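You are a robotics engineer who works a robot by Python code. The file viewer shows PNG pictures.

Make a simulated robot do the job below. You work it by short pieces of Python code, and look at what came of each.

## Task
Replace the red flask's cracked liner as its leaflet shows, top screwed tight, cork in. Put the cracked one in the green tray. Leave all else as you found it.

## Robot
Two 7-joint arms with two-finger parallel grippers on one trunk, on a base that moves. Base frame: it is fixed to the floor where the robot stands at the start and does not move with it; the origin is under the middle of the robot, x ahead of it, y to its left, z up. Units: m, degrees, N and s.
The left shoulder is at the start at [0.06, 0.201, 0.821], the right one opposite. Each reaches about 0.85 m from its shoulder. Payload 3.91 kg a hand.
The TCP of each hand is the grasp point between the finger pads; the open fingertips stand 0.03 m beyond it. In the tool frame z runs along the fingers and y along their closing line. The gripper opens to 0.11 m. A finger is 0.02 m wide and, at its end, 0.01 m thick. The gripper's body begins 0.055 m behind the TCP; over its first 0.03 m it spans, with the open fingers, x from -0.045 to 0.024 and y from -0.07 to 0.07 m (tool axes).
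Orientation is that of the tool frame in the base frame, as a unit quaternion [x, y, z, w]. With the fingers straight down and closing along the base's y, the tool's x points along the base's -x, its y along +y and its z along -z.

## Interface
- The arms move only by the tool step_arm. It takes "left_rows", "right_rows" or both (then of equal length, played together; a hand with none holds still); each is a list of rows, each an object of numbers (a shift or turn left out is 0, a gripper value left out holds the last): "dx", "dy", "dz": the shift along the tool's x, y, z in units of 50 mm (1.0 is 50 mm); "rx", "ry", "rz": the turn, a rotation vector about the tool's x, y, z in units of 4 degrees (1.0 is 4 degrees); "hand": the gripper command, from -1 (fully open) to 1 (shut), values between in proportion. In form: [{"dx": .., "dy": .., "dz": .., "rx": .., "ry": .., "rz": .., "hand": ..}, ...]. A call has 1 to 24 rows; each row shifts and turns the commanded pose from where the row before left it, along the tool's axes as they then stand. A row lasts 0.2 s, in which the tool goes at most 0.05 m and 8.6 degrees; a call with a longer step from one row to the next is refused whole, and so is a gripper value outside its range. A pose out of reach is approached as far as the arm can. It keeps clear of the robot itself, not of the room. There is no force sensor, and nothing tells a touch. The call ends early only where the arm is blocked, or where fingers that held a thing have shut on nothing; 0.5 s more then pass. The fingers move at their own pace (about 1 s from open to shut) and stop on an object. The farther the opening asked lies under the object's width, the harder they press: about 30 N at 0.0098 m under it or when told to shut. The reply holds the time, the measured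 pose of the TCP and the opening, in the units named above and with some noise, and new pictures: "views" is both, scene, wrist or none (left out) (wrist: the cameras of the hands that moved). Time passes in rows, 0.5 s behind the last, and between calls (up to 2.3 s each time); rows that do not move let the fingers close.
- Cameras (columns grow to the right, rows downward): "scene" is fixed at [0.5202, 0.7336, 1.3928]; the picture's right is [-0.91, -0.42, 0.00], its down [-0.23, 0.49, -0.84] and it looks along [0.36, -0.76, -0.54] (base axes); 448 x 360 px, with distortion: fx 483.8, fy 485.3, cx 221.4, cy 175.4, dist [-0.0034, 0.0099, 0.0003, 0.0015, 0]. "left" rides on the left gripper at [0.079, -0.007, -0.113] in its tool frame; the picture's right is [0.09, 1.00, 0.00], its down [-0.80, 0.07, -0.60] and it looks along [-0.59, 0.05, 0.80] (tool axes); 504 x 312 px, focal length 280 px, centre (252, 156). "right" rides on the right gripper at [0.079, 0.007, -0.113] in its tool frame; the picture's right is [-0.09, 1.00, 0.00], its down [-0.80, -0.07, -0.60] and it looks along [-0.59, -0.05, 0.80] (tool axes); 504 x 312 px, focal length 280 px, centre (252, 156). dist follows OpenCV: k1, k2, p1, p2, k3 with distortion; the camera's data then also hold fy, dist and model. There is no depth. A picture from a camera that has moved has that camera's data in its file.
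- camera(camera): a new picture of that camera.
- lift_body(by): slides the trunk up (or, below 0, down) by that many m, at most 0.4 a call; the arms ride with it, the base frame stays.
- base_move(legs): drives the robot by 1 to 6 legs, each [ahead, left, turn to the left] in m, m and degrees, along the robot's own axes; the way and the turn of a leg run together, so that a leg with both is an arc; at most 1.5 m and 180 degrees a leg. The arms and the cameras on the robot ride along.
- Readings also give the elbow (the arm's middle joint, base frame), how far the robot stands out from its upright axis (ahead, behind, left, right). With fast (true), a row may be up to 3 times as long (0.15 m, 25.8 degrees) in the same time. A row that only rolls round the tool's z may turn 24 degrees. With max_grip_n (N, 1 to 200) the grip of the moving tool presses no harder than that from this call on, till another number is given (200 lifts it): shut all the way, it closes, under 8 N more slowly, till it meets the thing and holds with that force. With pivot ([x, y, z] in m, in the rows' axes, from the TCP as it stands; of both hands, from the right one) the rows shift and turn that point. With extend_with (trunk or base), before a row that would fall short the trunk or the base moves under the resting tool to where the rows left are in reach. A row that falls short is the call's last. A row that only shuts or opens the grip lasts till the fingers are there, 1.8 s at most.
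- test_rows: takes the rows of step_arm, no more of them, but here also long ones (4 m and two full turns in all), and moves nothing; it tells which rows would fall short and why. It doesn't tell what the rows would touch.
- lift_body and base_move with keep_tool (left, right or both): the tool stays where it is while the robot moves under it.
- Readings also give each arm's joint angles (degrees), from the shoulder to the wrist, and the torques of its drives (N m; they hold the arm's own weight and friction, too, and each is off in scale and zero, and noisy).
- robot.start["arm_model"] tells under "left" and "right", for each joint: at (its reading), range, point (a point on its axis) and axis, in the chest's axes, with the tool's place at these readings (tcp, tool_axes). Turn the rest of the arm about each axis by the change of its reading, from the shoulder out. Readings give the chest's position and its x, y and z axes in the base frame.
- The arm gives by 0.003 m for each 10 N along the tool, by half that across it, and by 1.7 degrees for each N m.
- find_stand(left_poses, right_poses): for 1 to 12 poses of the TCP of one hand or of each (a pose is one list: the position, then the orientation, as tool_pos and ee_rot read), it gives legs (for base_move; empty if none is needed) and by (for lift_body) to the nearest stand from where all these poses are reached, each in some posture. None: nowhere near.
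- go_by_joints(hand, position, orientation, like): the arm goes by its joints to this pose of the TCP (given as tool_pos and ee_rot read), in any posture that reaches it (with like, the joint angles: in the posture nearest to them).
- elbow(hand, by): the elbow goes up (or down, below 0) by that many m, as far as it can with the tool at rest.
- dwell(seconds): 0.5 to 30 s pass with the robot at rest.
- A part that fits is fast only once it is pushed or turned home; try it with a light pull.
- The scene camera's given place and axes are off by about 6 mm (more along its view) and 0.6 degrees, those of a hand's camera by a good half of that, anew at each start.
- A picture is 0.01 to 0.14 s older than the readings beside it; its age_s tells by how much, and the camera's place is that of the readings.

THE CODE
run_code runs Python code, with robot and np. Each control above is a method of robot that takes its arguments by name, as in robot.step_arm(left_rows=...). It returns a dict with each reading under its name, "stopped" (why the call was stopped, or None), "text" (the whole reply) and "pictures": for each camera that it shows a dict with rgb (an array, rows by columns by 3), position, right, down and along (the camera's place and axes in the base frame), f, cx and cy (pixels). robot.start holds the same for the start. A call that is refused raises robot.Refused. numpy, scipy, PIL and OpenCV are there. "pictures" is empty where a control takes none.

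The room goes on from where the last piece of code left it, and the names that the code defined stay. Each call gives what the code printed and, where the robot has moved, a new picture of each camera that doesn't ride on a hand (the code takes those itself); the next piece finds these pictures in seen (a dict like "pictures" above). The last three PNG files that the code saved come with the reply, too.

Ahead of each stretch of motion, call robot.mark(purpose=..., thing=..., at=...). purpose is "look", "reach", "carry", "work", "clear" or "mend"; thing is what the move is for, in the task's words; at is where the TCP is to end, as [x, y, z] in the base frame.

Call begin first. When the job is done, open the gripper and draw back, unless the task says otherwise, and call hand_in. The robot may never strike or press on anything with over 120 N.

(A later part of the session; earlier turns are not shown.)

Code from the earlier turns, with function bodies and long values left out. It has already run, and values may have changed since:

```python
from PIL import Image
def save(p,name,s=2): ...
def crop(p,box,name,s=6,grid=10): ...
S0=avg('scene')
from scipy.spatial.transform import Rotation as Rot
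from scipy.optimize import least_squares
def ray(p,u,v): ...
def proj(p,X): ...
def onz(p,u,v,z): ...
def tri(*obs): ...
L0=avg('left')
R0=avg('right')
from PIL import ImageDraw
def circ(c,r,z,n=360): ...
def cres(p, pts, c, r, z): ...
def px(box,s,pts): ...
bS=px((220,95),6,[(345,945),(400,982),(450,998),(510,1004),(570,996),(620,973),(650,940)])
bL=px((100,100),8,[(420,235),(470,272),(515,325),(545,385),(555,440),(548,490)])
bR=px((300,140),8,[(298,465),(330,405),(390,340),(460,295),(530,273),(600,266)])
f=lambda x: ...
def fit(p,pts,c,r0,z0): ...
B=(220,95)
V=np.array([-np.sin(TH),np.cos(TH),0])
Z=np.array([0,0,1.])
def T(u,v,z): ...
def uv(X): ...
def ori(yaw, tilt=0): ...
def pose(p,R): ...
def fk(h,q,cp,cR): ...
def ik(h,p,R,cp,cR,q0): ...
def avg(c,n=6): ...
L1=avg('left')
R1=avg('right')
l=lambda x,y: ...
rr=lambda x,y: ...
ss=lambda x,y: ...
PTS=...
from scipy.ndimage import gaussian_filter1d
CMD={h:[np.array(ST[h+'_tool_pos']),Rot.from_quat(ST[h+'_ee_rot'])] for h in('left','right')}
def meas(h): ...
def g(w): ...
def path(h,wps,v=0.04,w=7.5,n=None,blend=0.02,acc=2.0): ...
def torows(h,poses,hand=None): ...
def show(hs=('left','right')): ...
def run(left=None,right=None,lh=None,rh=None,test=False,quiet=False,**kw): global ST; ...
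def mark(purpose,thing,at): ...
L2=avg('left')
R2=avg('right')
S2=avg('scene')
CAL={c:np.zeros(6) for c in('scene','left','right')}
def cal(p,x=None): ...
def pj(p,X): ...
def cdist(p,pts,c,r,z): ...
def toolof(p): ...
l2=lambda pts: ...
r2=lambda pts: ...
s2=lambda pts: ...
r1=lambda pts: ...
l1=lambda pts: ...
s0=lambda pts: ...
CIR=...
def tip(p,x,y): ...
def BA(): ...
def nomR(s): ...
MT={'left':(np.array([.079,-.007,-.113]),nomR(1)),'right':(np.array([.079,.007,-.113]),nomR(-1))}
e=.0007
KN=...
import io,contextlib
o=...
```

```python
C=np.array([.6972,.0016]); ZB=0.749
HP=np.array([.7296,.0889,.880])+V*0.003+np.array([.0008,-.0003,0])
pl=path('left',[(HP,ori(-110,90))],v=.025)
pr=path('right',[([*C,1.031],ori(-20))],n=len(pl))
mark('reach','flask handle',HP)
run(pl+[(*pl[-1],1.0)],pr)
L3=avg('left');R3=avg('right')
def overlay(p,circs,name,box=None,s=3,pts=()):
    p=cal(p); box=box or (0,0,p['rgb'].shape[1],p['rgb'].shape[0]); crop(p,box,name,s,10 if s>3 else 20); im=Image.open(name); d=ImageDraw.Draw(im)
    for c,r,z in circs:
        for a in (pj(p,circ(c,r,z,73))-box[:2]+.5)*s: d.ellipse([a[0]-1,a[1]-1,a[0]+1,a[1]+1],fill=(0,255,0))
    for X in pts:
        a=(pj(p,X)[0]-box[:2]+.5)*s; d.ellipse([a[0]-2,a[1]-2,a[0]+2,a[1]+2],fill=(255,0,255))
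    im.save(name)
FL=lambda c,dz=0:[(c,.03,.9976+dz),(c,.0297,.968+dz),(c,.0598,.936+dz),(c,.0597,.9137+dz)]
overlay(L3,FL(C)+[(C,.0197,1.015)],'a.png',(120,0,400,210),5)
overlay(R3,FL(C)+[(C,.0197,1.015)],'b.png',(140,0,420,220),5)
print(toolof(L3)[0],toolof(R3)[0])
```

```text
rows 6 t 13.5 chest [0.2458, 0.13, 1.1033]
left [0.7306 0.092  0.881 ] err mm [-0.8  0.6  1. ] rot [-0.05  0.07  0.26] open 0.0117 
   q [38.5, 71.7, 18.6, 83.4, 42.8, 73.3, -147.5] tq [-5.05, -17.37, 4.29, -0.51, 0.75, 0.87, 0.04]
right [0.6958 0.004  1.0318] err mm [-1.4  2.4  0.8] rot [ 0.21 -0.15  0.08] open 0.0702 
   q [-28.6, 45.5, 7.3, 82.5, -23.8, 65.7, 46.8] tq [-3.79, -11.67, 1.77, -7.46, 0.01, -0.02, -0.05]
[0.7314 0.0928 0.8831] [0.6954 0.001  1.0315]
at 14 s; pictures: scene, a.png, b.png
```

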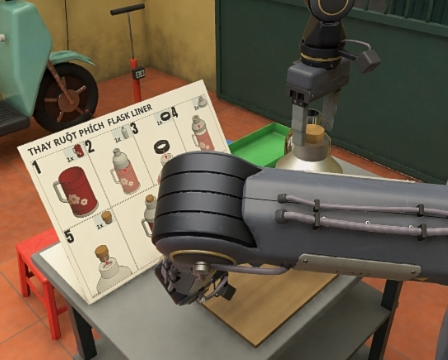

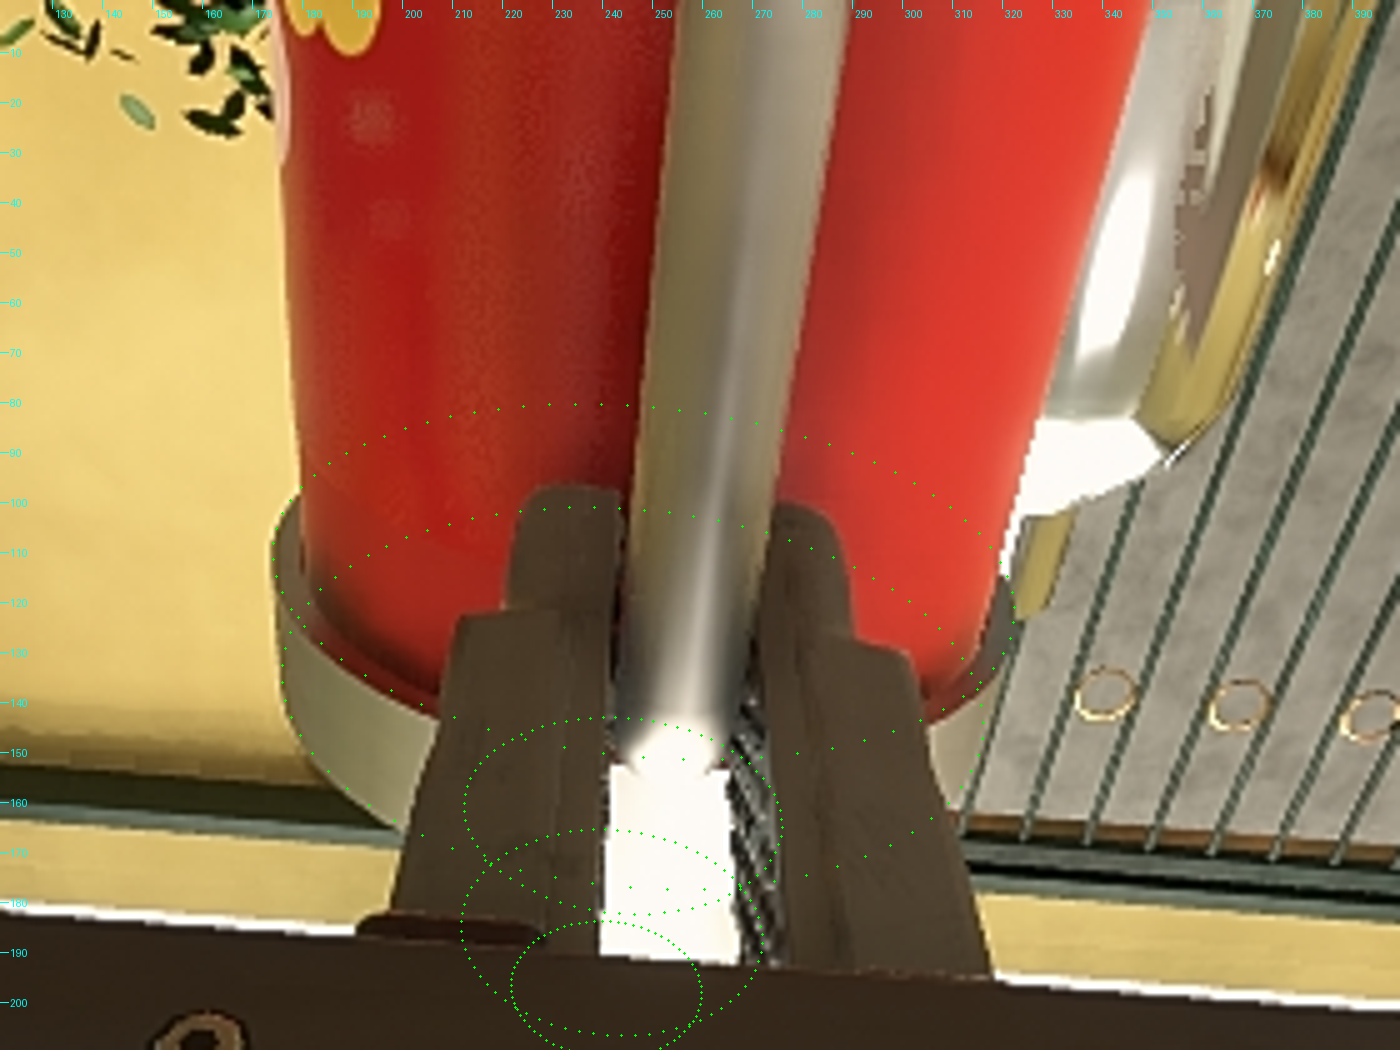

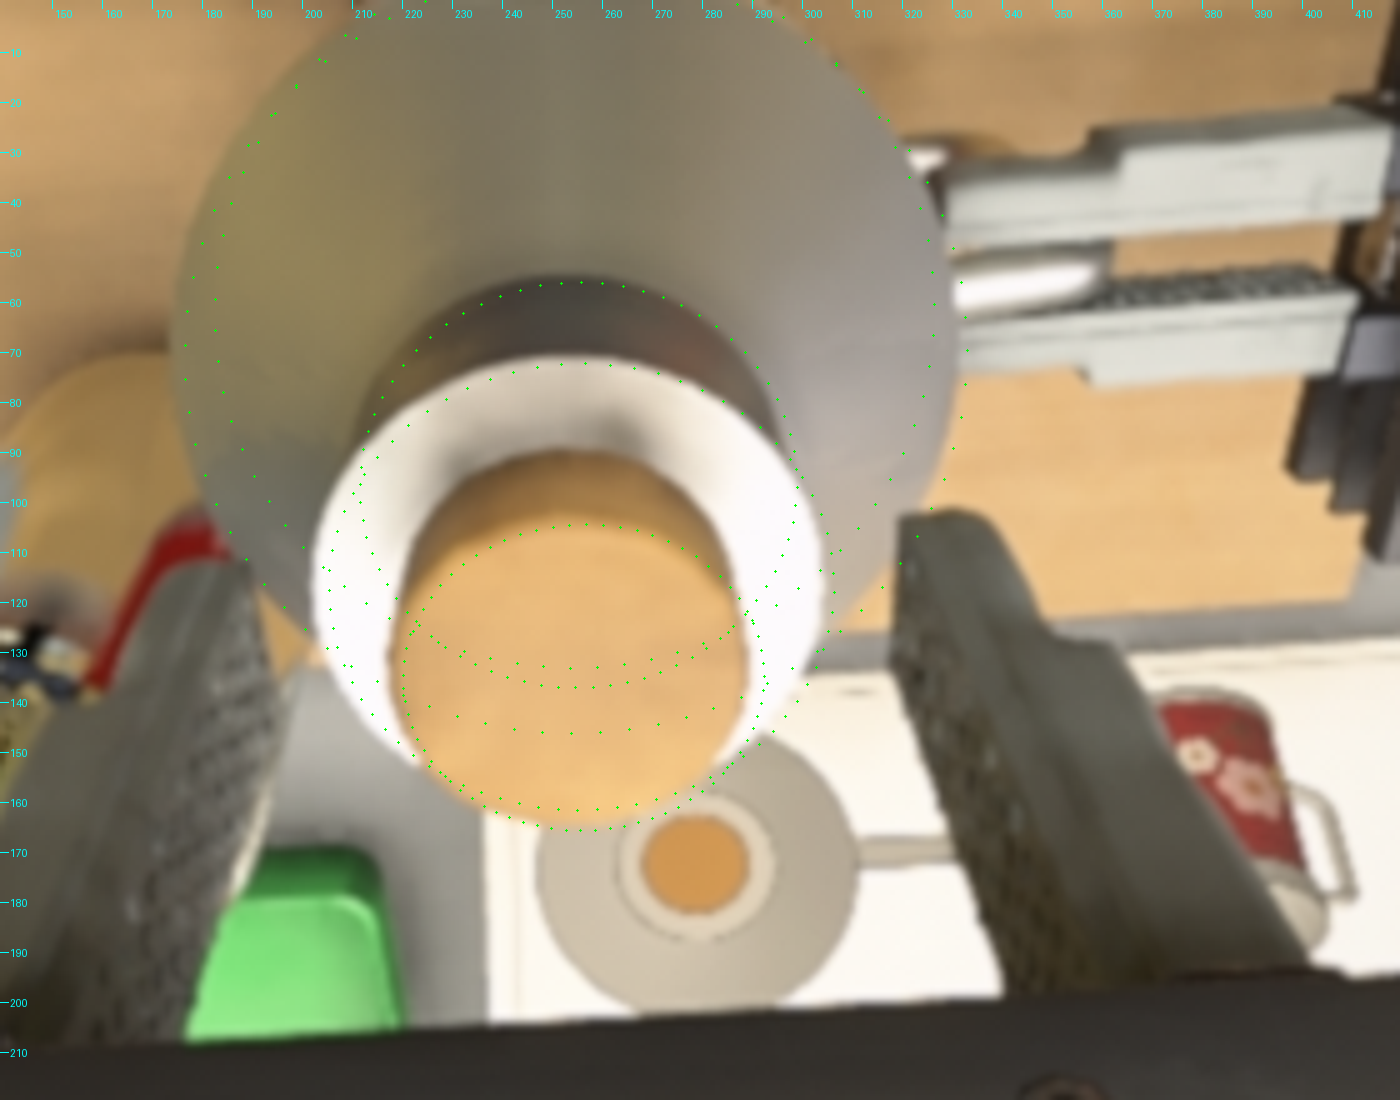

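```python
def pic(c,n=6):
    p=avg(c,n)
    if c!='scene':
        p['rep']=toolof(p); t,R=CMD[c]; p['tool']=(t.copy(),R); p['position']=t+R.apply(MT[c][0]); p['right'],p['down'],p['along']=(R*MT[c][1]).as_matrix().T
    return p
R3=pic('right');L3=pic('left');S3=pic('scene')
C=C-V[:2]*0.0012
mark('work','cork',[*C,1.081])
p0=np.array([*C,1.031]);R_=ori(-20)
run(right=[(p0,R_),(p0,R_,1.0)],max_grip_n=200)
R4=pic('right')
run(right=path('right',[([*C,1.081],None)],v=.012))
R5=pic('right');S5=pic('scene')
overlay(S5,FL(C)+[(C,.0197,1.065)],'a.png',(260,60,370,190),8)
overlay(R5,FL(C)+[(C,.0197,1.065)],'b.png',(140,0,420,220),5)
```

```text
rows 2 t 14.7 chest [0.2457, 0.13, 1.1032]
right [0.6967 0.0025 1.0318] err mm [-0.1  2.   0.8] rot [0.13 0.09 0.3 ] open 0.0376 
   q [-28.5, 45.5, 7.3, 82.3, -23.8, 66.0, 46.6] tq [-3.5, -12.24, 1.9, -8.51, -0.07, -0.13, 0.0]
rows 7 t 16.6 chest [0.2457, 0.13, 1.1032]
right [0.6963 0.0011 1.0834] err mm [-0.5  0.6  2.4] rot [0.13 0.09 0.19] open 0.0376 
   q [-29.9, 42.3, 8.0, 78.0, -22.3, 73.5, 45.3] tq [-3.82, -11.87, 2.07, -7.7, -0.02, -0.13, 0.07]
at 17 s; pictures: scene, a.png, b.png
```

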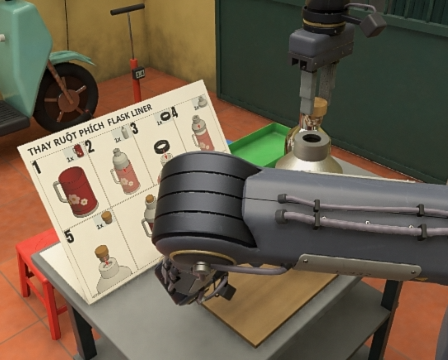

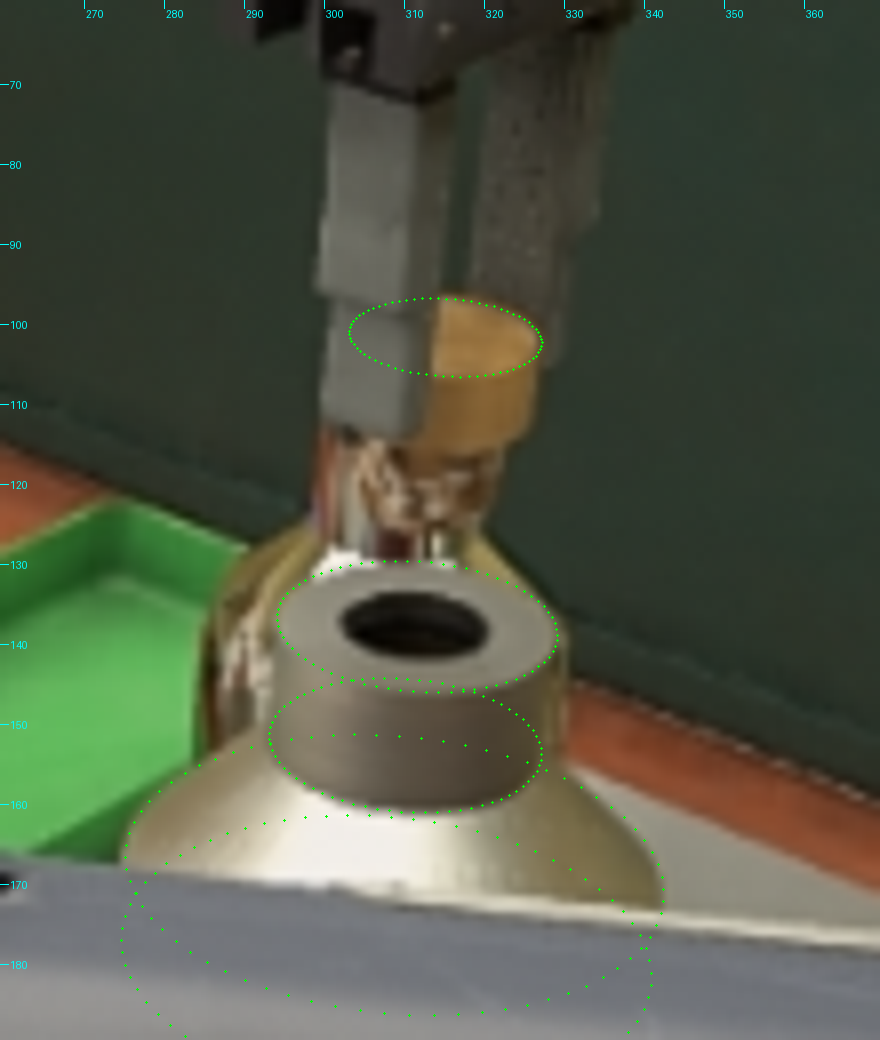

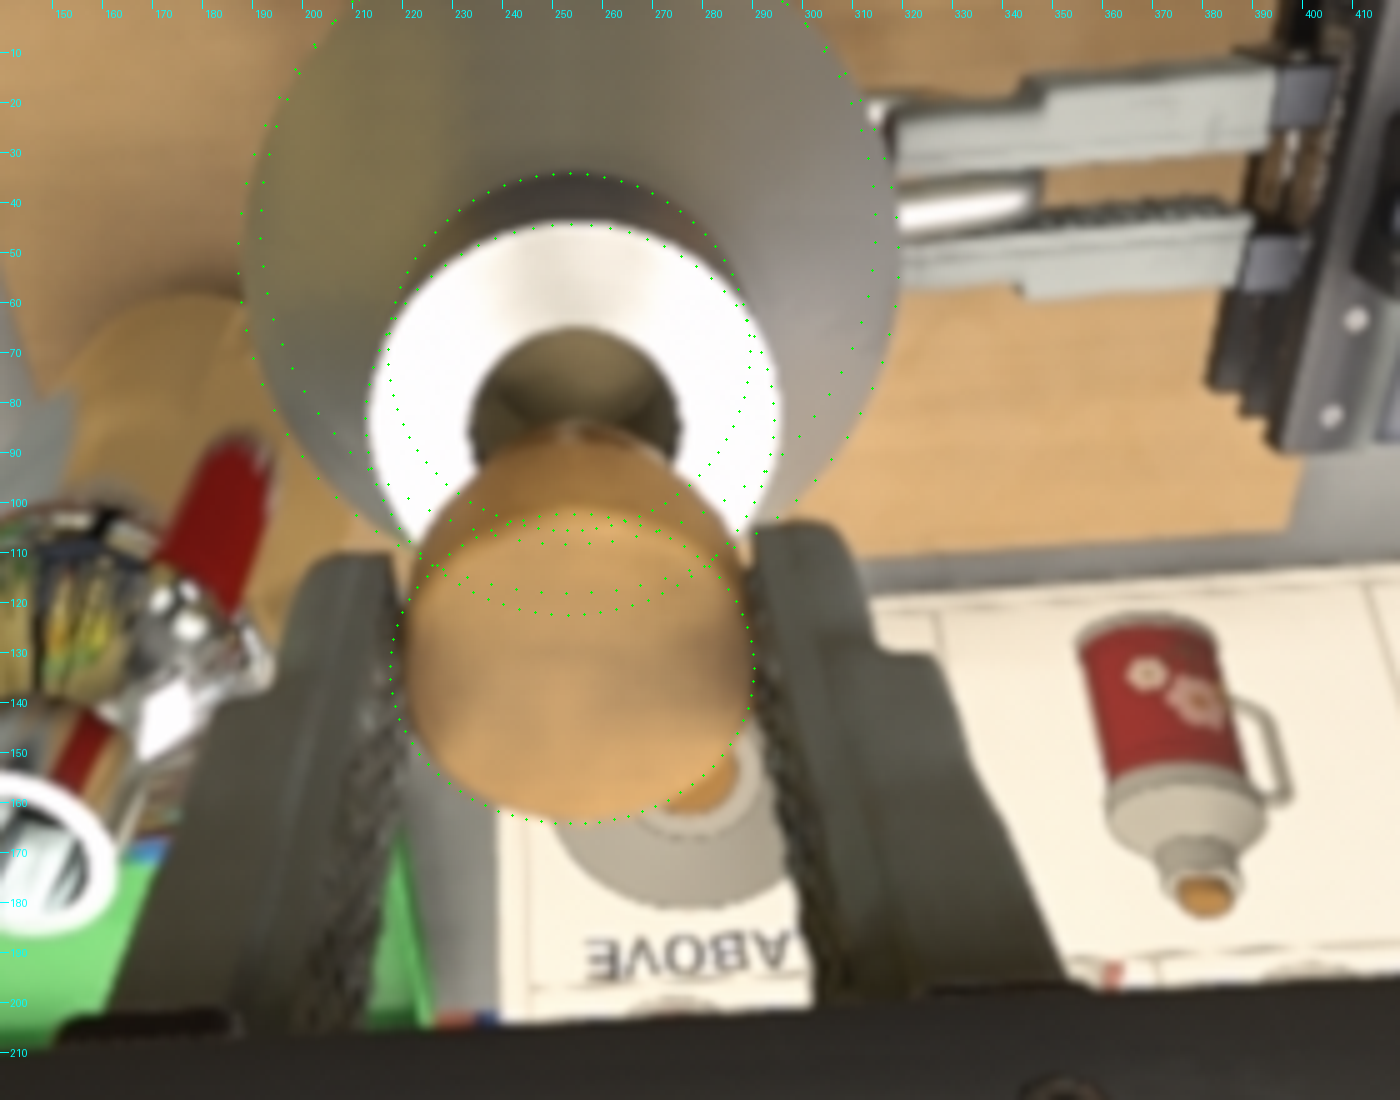

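```python
overlay(S5,[(C,.0135,1.029),(C,.0195,1.048)],'a.png',(290,90,340,140),16)
crop(S5,(380,170,448,240),'b.png',12)
im=Image.new('RGB',(1400,700))
crop(R0,(160,55,210,105),'t.png',14); im.paste(Image.open('t.png'),(0,0))
crop(L0,(0,20,50,70),'t.png',14); im.paste(Image.open('t.png'),(700,0)); import os; os.remove('t.png'); im.save('c.png')
```

```text
at 17 s; pictures: a.png, b.png, c.png
```

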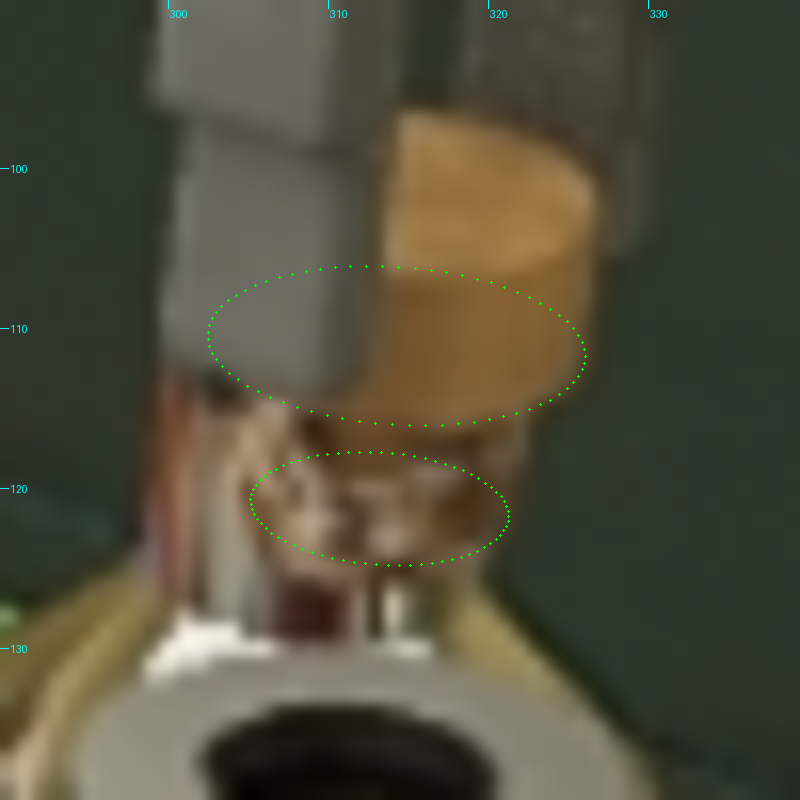

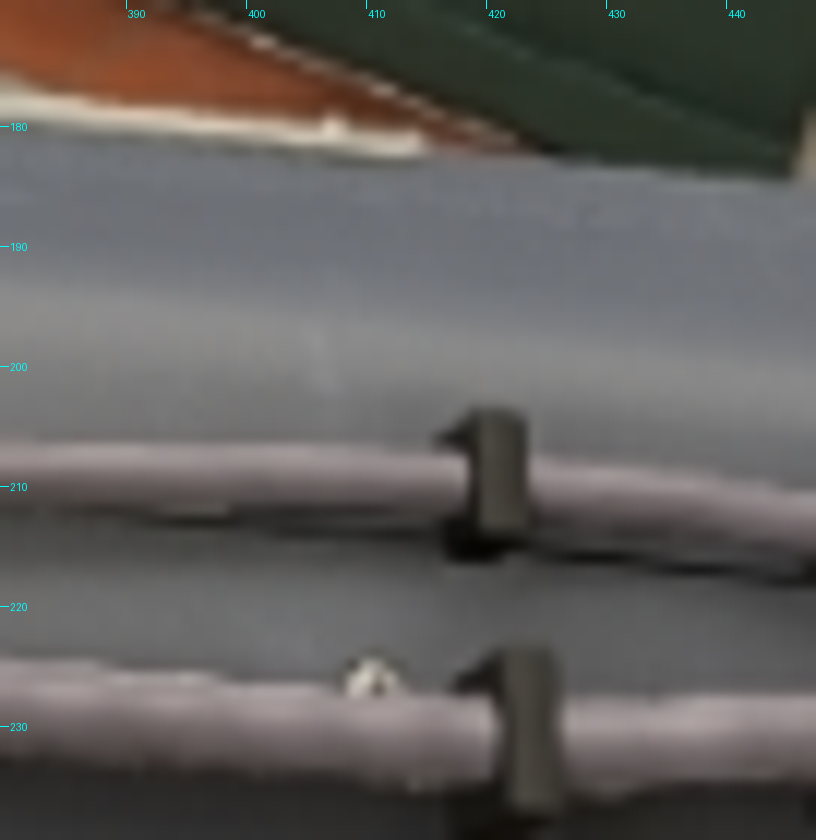

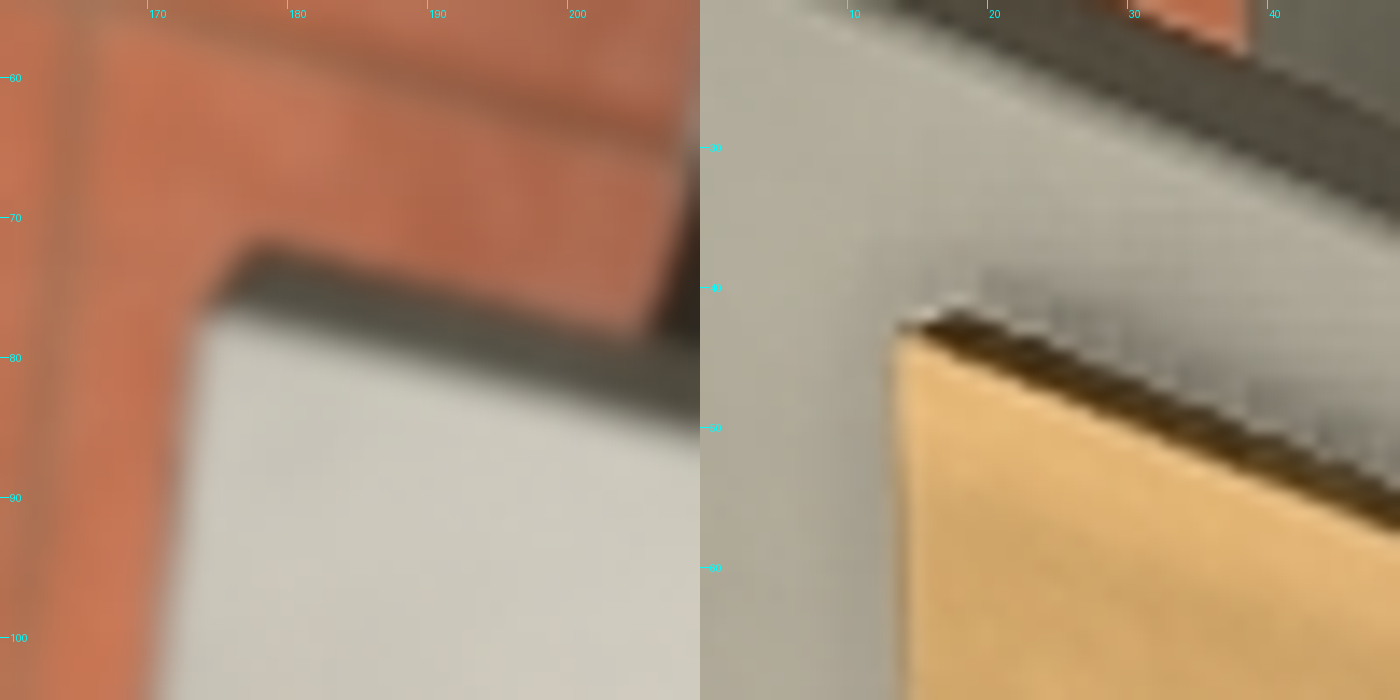

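```python
for t in(.004,.006,.008): print(pj(cal(L0),[[.547,-.1344,.748],[.547,-.1344,.748-t]]).ravel())
CK=T(.80,-.04,0)[:2]
mark('carry','cork',[*CK,.796])
run(right=path('right',[(T(.775,0.02,1.075),None),([*CK,1.0],None),([*CK,.82],None)],blend=.05))
R6=pic('right');S6=pic('scene');L6=pic('left')
overlay(R6,[(CK,.0135,.743)],'a.png',(100,0,504,220),3)
overlay(S6,[(CK,.0135,.743),(CK,.0135,.767)],'b.png',(260,60,370,190),8)
```

```text
[14.9979 43.4552 17.0699 42.6383]
[14.9979 43.4552 18.0924 42.2352]
[14.9979 43.4552 19.1061 41.8355]
rows 16 t 20.8 chest [0.2465, 0.1294, 1.1012]
right [ 0.7395 -0.3087  0.8212] err mm [1.4 2.5 1.2] rot [0.13 0.09 0.19] open 0.0376 
   q [7.6, 66.3, 1.8, 61.2, -27.1, 53.2, 9.6] tq [-4.81, -15.28, 1.89, -6.59, -0.02, 0.01, 0.05]
at 21 s; pictures: scene, a.png, b.png
```

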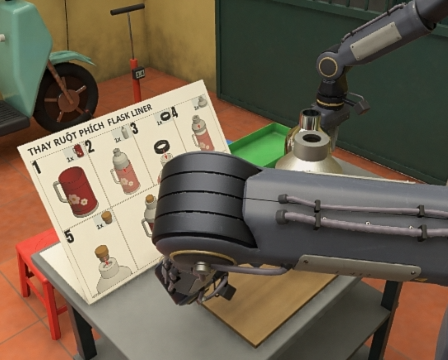

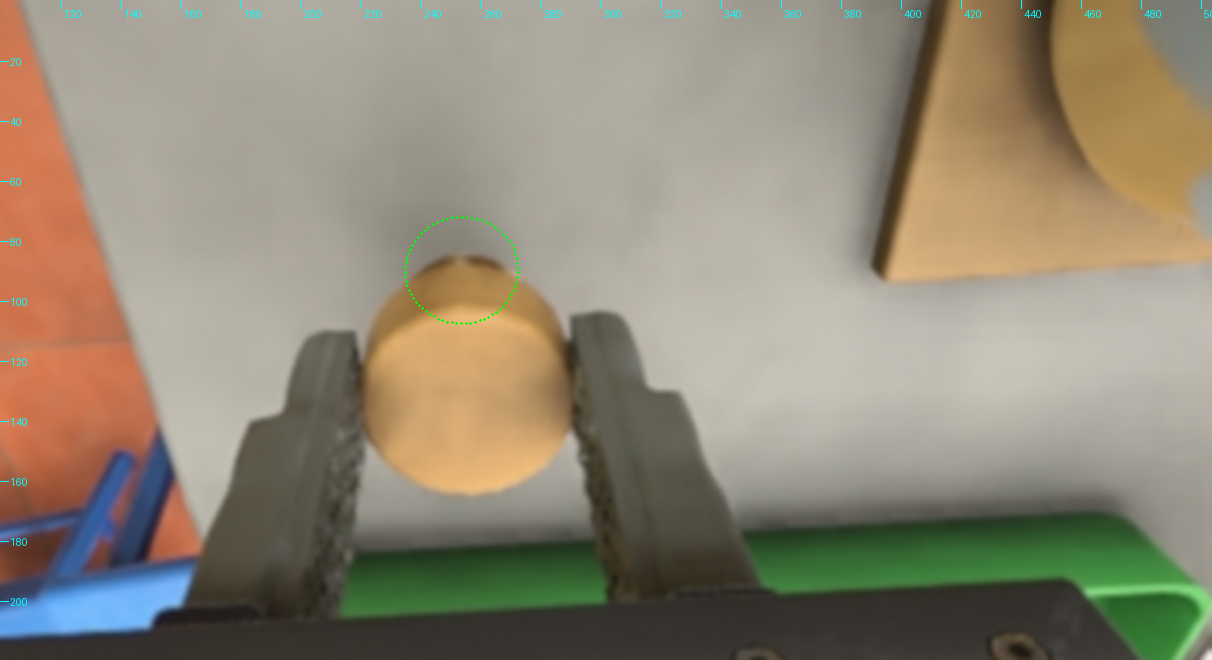

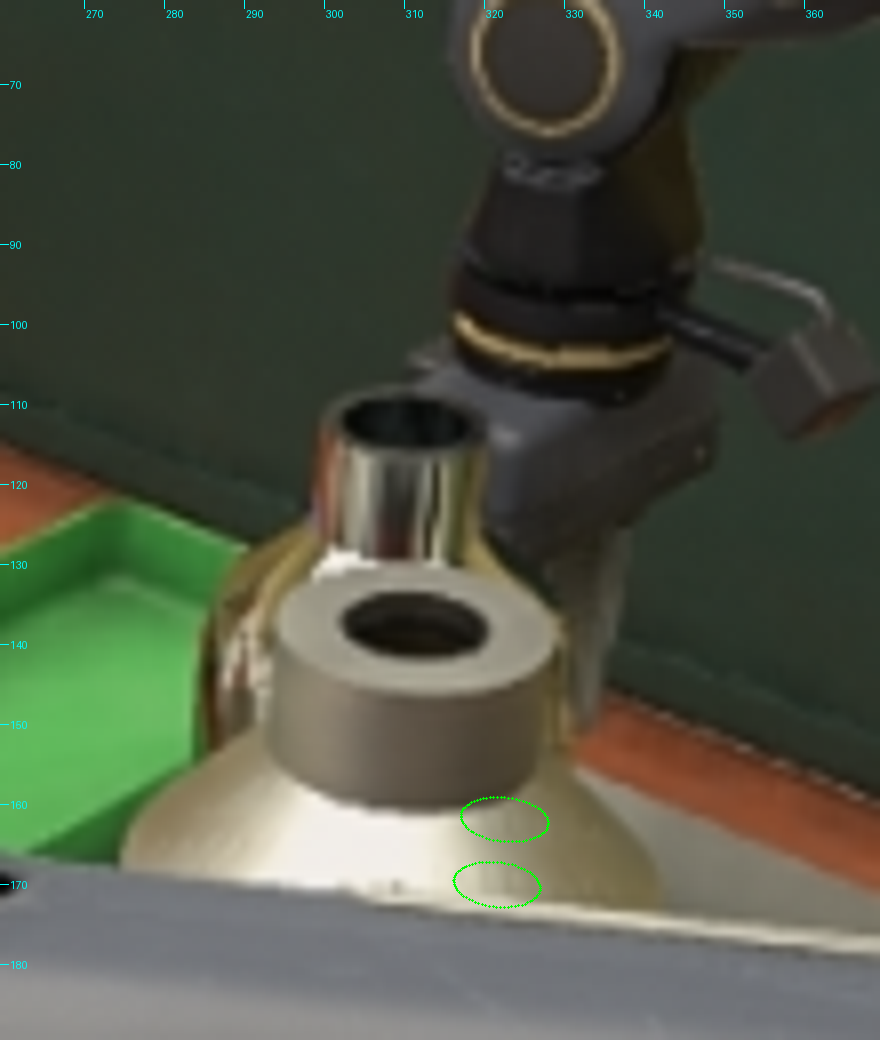

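```python
a,b=px((100,0),3,[(886,282),(873,266)])
X,e=tri((cal(R6),*a),(cal(R1),*r1([(85,581)])[0]));print(X,uv(X),e)
for t in(.004,.006,.008): print(pj(cal(R6),[X-Z*t])[0]-b)
print(R6['rep'][0],CMD['right'][0])
print('edge v',[uv(onz(cal(R6),*px((100,0),3,[(948,0)])[0],z)) for z in(.745,.75,.755)],uv([.547,-.1344]))
print('table edge',[uv(onz(cal(R6),*px((100,0),3,[(110,300)])[0],z)) for z in(.74,.745,.75)],[uv(onz(cal(R1),199,75,z)) for z in(.74,.745,.75)])
print('tray',uv(onz(cal(R6),*px((100,0),3,[(900,525)])[0],.744)))
```

```text
[ 0.7799 -0.2211  0.7486] [0.8085 0.059  0.7486] [array([-0.1,  0.7]), array([-0. , -0.2])]
[1.9772 3.6864]
[0.8552 2.5545]
[-0.2491  1.4406]
[ 0.7384 -0.3093  0.8212] [ 0.7381 -0.3112  0.82  ]
edge v [array([0.7503, 0.0599, 0.745 ]), array([0.7495, 0.0573, 0.75  ]), array([0.7486, 0.0548, 0.755 ])] [0.56   0.0608]
table edge [array([ 0.8014, -0.1278,  0.74  ]), array([ 0.7992, -0.1254,  0.745 ]), array([ 0.7971, -0.123 ,  0.75  ])] [array([ 0.743 , -0.1192,  0.74  ]), array([ 0.7412, -0.1181,  0.745 ]), array([ 0.7395, -0.117 ,  0.75  ])]
tray [0.8882 0.0821 0.744 ]
at 21 s; pictures: none, as the robot has not moved
```

```python
ZT=.743
run(right=path('right',[([*CK,.795],None)],v=.01))
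R7=pic('right')
run(right=[(*CMD['right'],g(.06))])
R8=pic('right')
def side(ps,box,name,s=4):
    ims=[Image.fromarray(p['rgb']).crop(box) for p in ps]; w,h=ims[0].size; im=Image.new('RGB',(w*s*len(ims),h*s))
    for i,a in enumerate(ims): im.paste(a.resize((w*s,h*s),Image.BICUBIC),(i*w*s,0))
    im.save(name)
side([R6,R7,R8],(190,60,320,190),'a.png')
```

```text
rows 5 t 22.5 chest [0.2465, 0.1295, 1.1012]
right [ 0.7382 -0.309   0.7977] err mm [0.1 2.2 2.7] rot [ 0.11 -0.02  0.19] open 0.0376 
   q [8.3, 69.1, 1.3, 60.1, -27.3, 51.1, 9.5] tq [-4.85, -13.26, 1.26, -5.18, 0.0, -0.07, 0.09]
rows 1 t 23.5 chest [0.2465, 0.1294, 1.1012]
right [ 0.738  -0.3082  0.7954] err mm [-0.1  3.   0.4] rot [ 0.11 -0.02  0.19] open 0.0598 
   q [8.3, 69.2, 1.2, 60.2, -27.4, 51.0, 9.7] tq [-4.83, -15.53, 1.83, -6.18, 0.01, 0.01, -0.01]
at 23 s; pictures: scene, a.png
```

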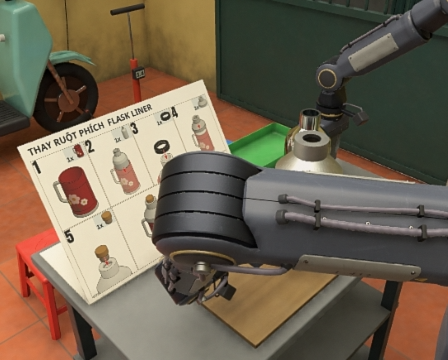

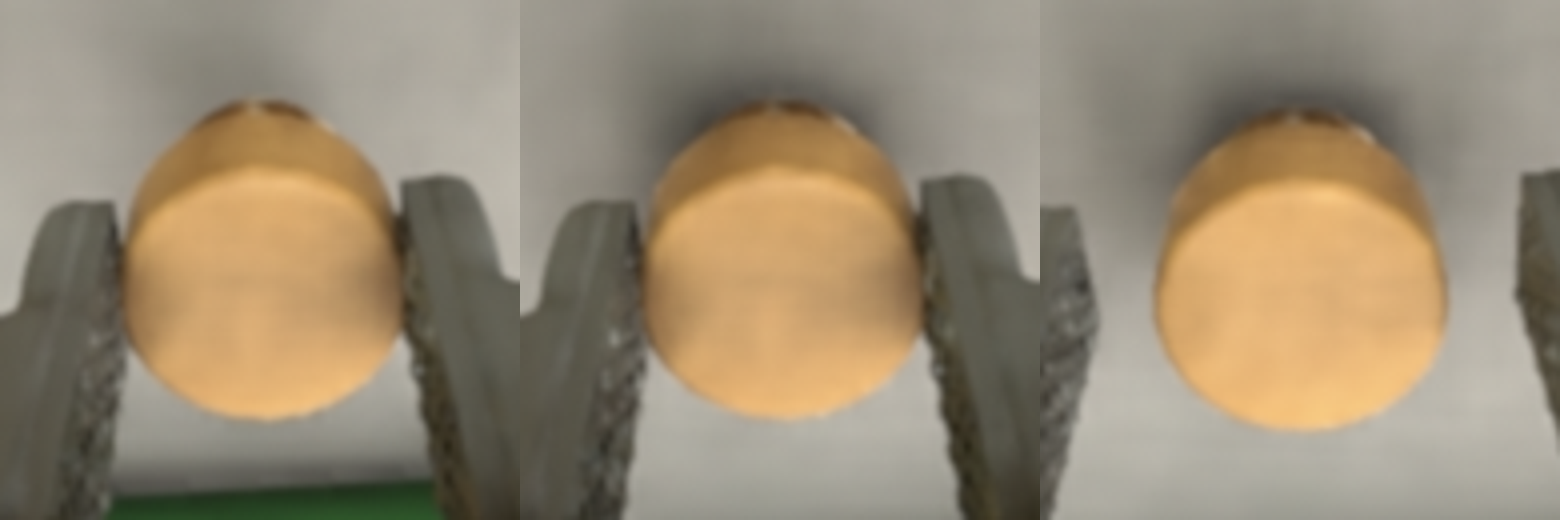

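```python
mark('reach','flask top',[*C,1.001])
pr=path('right',[([*CK,.85],None),([*CK,1.01],ori(-52)),(T(.76,.04,1.06),ori(-75)),([*C,1.06],ori(-120)),([*C,1.001],ori(-130),.02)],blend=.028)
pr=[(p,R,g(.085) if i==4 else None) for i,(p,R) in enumerate(pr)]
run(right=pr,test=True)
run(right=pr)
R9=pic('right');L9=pic('left');S9=pic('scene')
overlay(R9,FL(C)+[(C,.015,.9976)],'a.png',(140,0,420,220),5)
print(R9['rep'][0])
```

```text
20 every row is in reach
rows 20 t 28.5 chest [0.2445, 0.1298, 1.1]
right [0.6965 0.0024 1.0013] err mm [-0.3  1.9  0.3] rot [-0.05  0.1   0.16] open 0.0848 
   q [-42.8, 48.8, -16.6, 84.1, -5.4, 58.8, 143.7] tq [-3.05, -11.96, 0.52, -7.49, 0.0, -0.07, -0.06]
[0.6962 0.0003 1.0011]
at 28 s; pictures: scene, a.png
```

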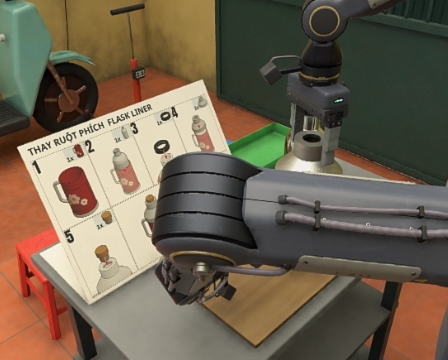

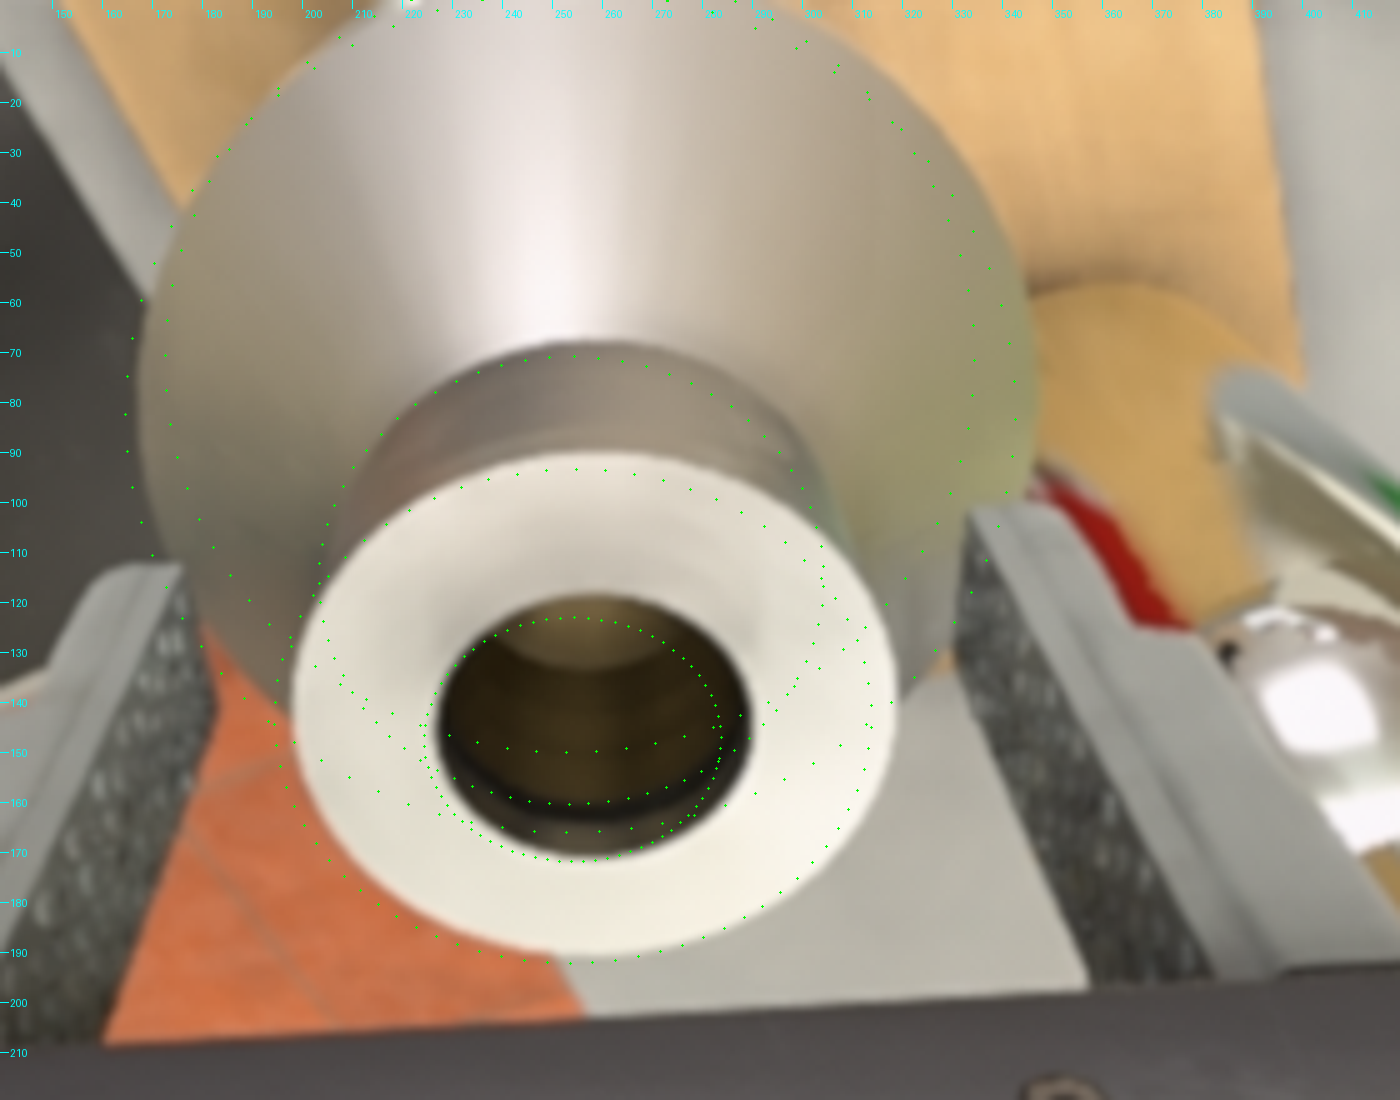

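```python
from scipy.ndimage import map_coordinates, gaussian_filter
def edges(p,c,r,z,angs,win=5,thr=4):
    p=cal(p); im=p['rgb'].astype(float); a=np.radians(np.array(angs,float))
    f=lambda a,r:pj(p,np.c_[c[0]+r*np.cos(a),c[1]+r*np.sin(a),np.full(len(a),z)])
    q=f(a,r); t=f(a+.01,r)-q; n=np.c_[t[:,1],-t[:,0]]; n/=np.linalg.norm(n,axis=1)[:,None]; s=np.arange(-win-1,win+1.01,.1); out=[]
    for qi,ni in zip(q,n):
        xy=qi+s[:,None]*ni
        if xy.min()<0 or xy[:,0].max()>im.shape[1]-1 or xy[:,1].max()>im.shape[0]-1: continue
        pr_=np.array([map_coordinates(im[...,k],[xy[:,1],xy[:,0]],order=1) for k in range(3)])
        gr=np.linalg.norm(gaussian_filter1d(pr_,7,axis=1,order=1,mode='nearest'),axis=0)[10:-10]*10; i=gr.argmax()
        if gr[i]>thr and 0<i<len(gr)-1: out.append(xy[i+10])
    return np.array(out)
def camang(p,c): d=p['position'][:2]-c; return np.degrees(np.arctan2(d[1],d[0]))
def fitc(p,c,r,z,rng=(-180,180),free='r',win=5,thr=4,step=6,ret=False):
    c=np.array(c,float); rngs=rng if isinstance(rng,list) else [rng]; angs=camang(p,c)+np.concatenate([np.arange(a,b+.1,step) for a,b in rngs])
    for w in(win,2.5):
        E=edges(p,c,r,z,angs,w,thr)
        f=lambda x:np.r_[cdist(cal(p),E,c+x[:2]/1000,r+(x[2]/1000 if free=='r' else 0),z+(x[2]/1000 if free=='z' else 0)),x[2]*1e-3]
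        s=least_squares(f,np.zeros(3),loss='soft_l1',f_scale=.4); c=c+s.x[:2]/1000
        if free=='r': r+=s.x[2]/1000
        if free=='z': z+=s.x[2]/1000
    if ret: return c,r,z,E
    return c,round(r,4),round(z,4),len(E),round(float(np.median(np.abs(s.fun))),2)
for n,p,rg in(('R3',R3,(-100,100)),('R5',R5,(-110,110)),('R9',R9,(-180,180))):
    for fr in'rz':
        o=fitc(p,C,.03,.9976,rg,fr,7); print(n,'neck',o,p['tool'][1].inv().apply(np.r_[o[0]-p['tool'][0][:2],0])*1000)
    o=fitc(p,C,.0598,.936,[(-100,-55),(55,100)],'r',7); print(n,'skirt',o)
print(fitc(R9,C,.0155,.9976,win=7))
```

```text
R3 neck (array([0.6976, 0.0009]), np.float64(0.0302), 0.9976, 34, 0.08) [-0.5622 -0.4953  0.    ]
R3 neck (array([0.6971, 0.0011]), 0.03, np.float64(0.9984), 34, 0.08) [-0.1081 -0.4613  0.    ]
R3 skirt (array([0.697 , 0.0009]), np.float64(0.0599), 0.936, 15, 0.14)
R5 neck (array([0.6969, 0.0012]), np.float64(0.0302), 0.9976, 37, 0.03) [0.1365 0.755  0.    ]
R5 neck (array([0.6965, 0.0014]), 0.03, np.float64(0.9988), 37, 0.03) [0.6112 0.7836 0.    ]
R5 skirt (array([0.6969, 0.0011]), np.float64(0.0597), 0.936, 16, 0.09)
R9 neck (array([ 0.6993, -0.    ]), np.float64(0.0302), 0.9976, 61, 0.03) [1.2343 2.2274 0.    ]
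R9 neck (array([0.6997, 0.0004]), 0.03, np.float64(0.9985), 61, 0.03) [1.8346 2.253  0.    ]
R9 skirt (array([0.6997, 0.0002]), np.float64(0.0602), 0.936, 15, 0.07)
(array([0.6994, 0.    ]), np.float64(0.0159), 0.9976, 61, 0.09)
at 28 s; pictures: none, as the robot has not moved
```

```python
C=np.array([.6980,.0000])
def turn(y0,y1,z0,z1,w=20,acc=2.5):
    n=int(np.ceil(abs(y1-y0)/w+acc)); a=min(acc,n/2); k=np.linspace(0,n,n*50+1); vel=np.minimum(1,np.minimum(k/a,(n-k)/a)); s=np.r_[0,np.cumsum((vel[1:]+vel[:-1])/2)]; s=(s/s[-1])[50::50]
    return [(np.array([*C,z0+(z1-z0)*t]),ori(y0+(y1-y0)*t)) for t in s]
mark('work','flask top',[*C,1.002])
p0=np.array([*C,1.001])
run(right=[(p0,ori(-130)),(p0,ori(-130),1.0)])
R10=pic('right');L10=pic('left');S10=pic('scene')
run(right=turn(-130,-20,1.001,1.002,w=16))
show(['left'])
R11=pic('right');L11=pic('left');S11=pic('scene')
def skirtL(p,z=.9137):
    return fitc(p,C,.0597,z,[(-100,-32),(32,100)],'z',5,step=3)
for p in(L3,L9,L10,L11): print(skirtL(p))
for p in(R10,R11): print(fitc(p,C,.0302,.9976,free='z'))
side([L10,L11],(160,0,360,190),'a.png');side([R10,R11],(150,0,400,210),'b.png',3)
```

```text
rows 2 t 29.9 chest [0.2447, 0.1298, 1.1001]
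right [0.6986 0.0015 1.0026] err mm [0.6 1.5 1.6] rot [ 0.15 -0.06  0.16] open 0.058 
   q [-42.7, 48.8, -16.6, 83.9, -5.4, 58.8, 143.6] tq [-3.45, -11.15, 0.49, -5.69, 0.06, 0.46, 0.05]
rows 10 t 32.3 chest [0.2445, 0.1291, 1.0996]
right [0.699  0.0022 1.003 ] err mm [1.  2.2 1. ] rot [-0.15 -0.21 -0.15] open 0.0571 
   q [-26.7, 47.8, 8.8, 83.7, -26.5, 62.9, 48.6] tq [-4.72, -12.12, 2.83, -5.93, 0.26, 0.4, -0.03]
left [0.7301 0.0923 0.8811] err mm [-1.3  0.9  1.1] rot [-0.16  0.09 -0.22] open 0.0117 
   q [38.5, 71.2, 18.7, 83.9, 42.8, 73.3, -147.4] tq [-5.36, -17.89, 4.41, -0.91, 1.05, 0.26, 0.1]
(array([0.6984, 0.0025]), 0.0597, np.float64(0.9101), 41, 0.18)
(array([0.6985, 0.0022]), 0.0597, np.float64(0.9103), 42, 0.14)
(array([0.6986, 0.0023]), 0.0597, np.float64(0.9102), 42, 0.25)
(array([0.699 , 0.0025]), 0.0597, np.float64(0.9108), 42, 0.24)
(array([ 0.6987, -0.0001]), 0.0302, np.float64(0.9969), 61, 0.12)
(array([0.6961, 0.0014]), 0.0302, np.float64(0.9981), 60, 0.11)
at 32 s; pictures: scene, a.png, b.png
```

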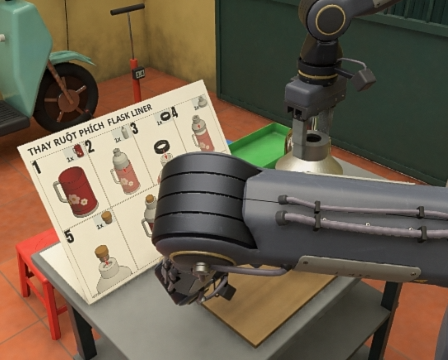

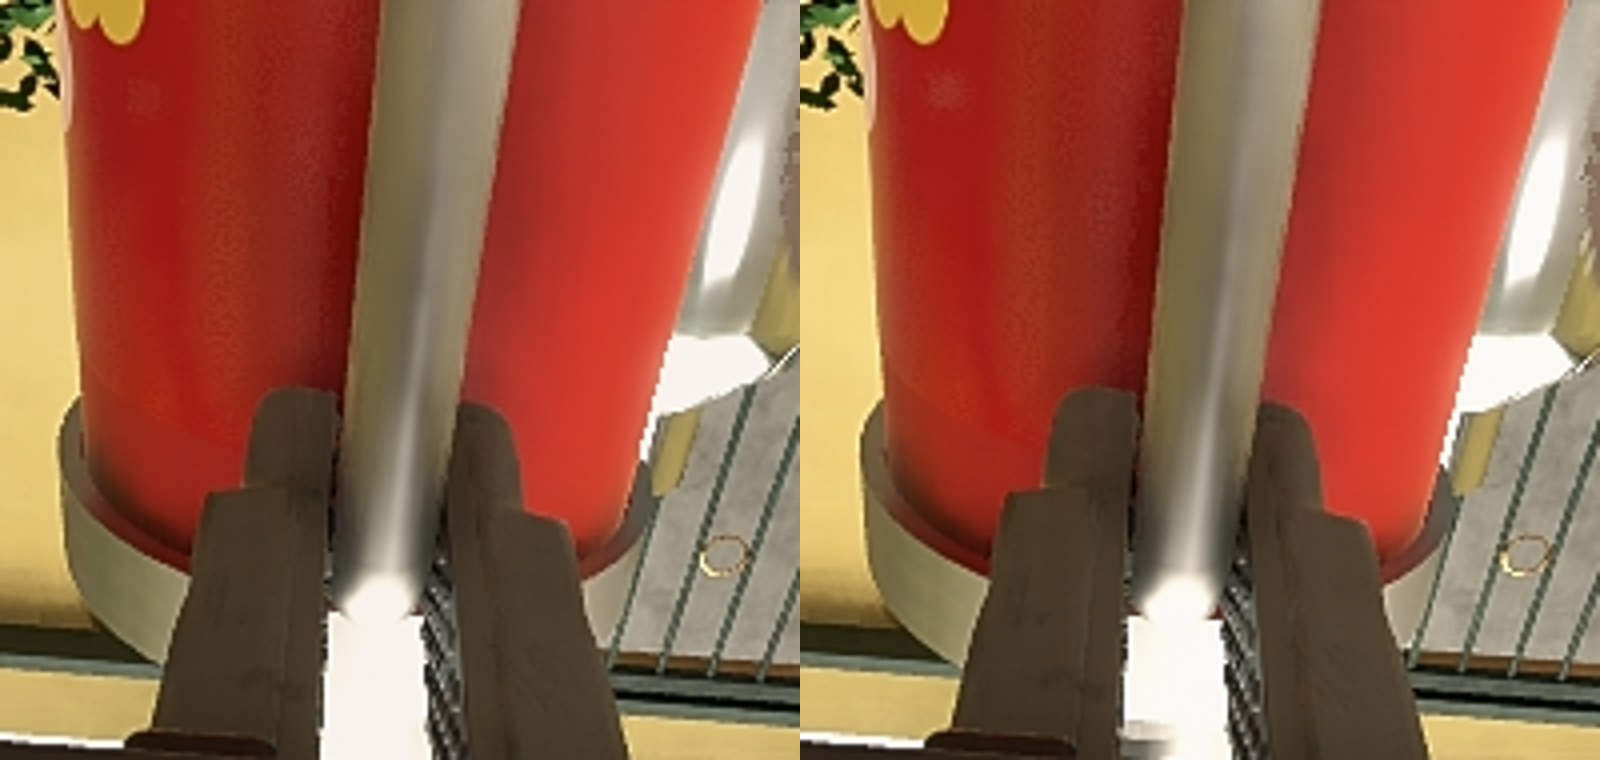

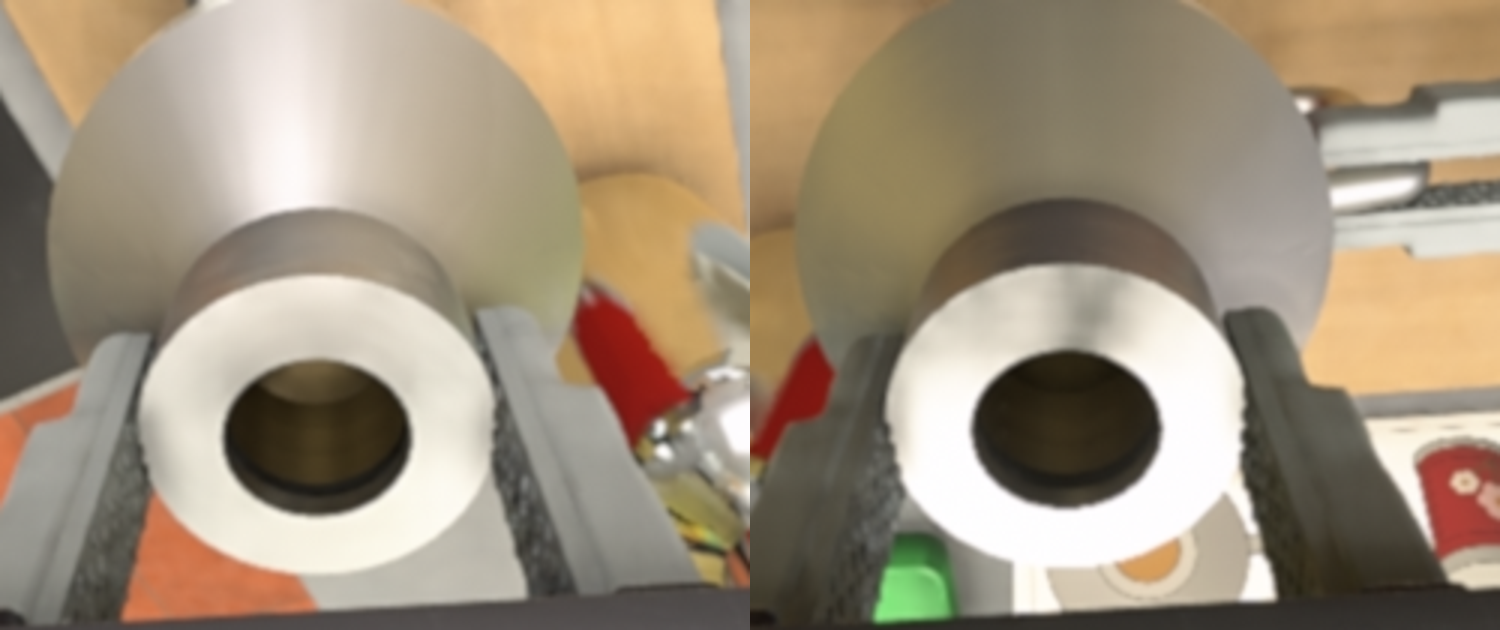

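```python
pr=turn(-20,190,1.002,1.0037)
run(right=pr,test=True)
run(right=pr)
show(['left'])
R12=pic('right');L12=pic('left');S12=pic('scene')
for p in(L10,L11,L12): print(skirtL(p))
for p in(R10,R11,R12): print(fitc(p,C,.0302,.9976,free='z',win=8))
side([L10,L12],(160,0,360,190),'a.png');side([R10,R12],(150,0,400,210),'b.png',3);side([S10,S12],(260,90,360,190),'c.png',7)
```

```text
13 every row is in reach
rows 13 t 35.3 chest [0.2445, 0.1289, 1.1001]
right [0.6986 0.001  1.0062] err mm [0.6 1.  2.5] rot [-0.11 -0.01 -0.02] open 0.0571 
   q [-3.2, 58.4, 49.5, 83.6, -57.2, 78.8, -143.2] tq [-4.94, -12.82, 4.97, -5.17, -0.03, -0.24, -0.09]
left [0.7306 0.0921 0.8809] err mm [-0.8  0.7  0.9] rot [-0.07  0.25  0.19] open 0.0117 
   q [38.6, 71.3, 18.7, 83.9, 43.1, 73.1, -147.5] tq [-5.14, -16.85, 4.89, -0.67, 0.62, 0.94, -0.05]
(array([0.6986, 0.0023]), 0.0597, np.float64(0.9102), 42, 0.25)
(array([0.699 , 0.0025]), 0.0597, np.float64(0.9108), 42, 0.24)
(array([0.6986, 0.002 ]), 0.0597, np.float64(0.913), 42, 0.18)
(array([ 0.6987, -0.0001]), 0.0302, np.float64(0.9969), 61, 0.12)
(array([0.6961, 0.0014]), 0.0302, np.float64(0.9981), 60, 0.12)
(array([ 0.7002, -0.0003]), 0.0302, np.float64(0.9996), 61, 0.11)
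at 35 s; pictures: scene, a.png, b.png, c.png
```

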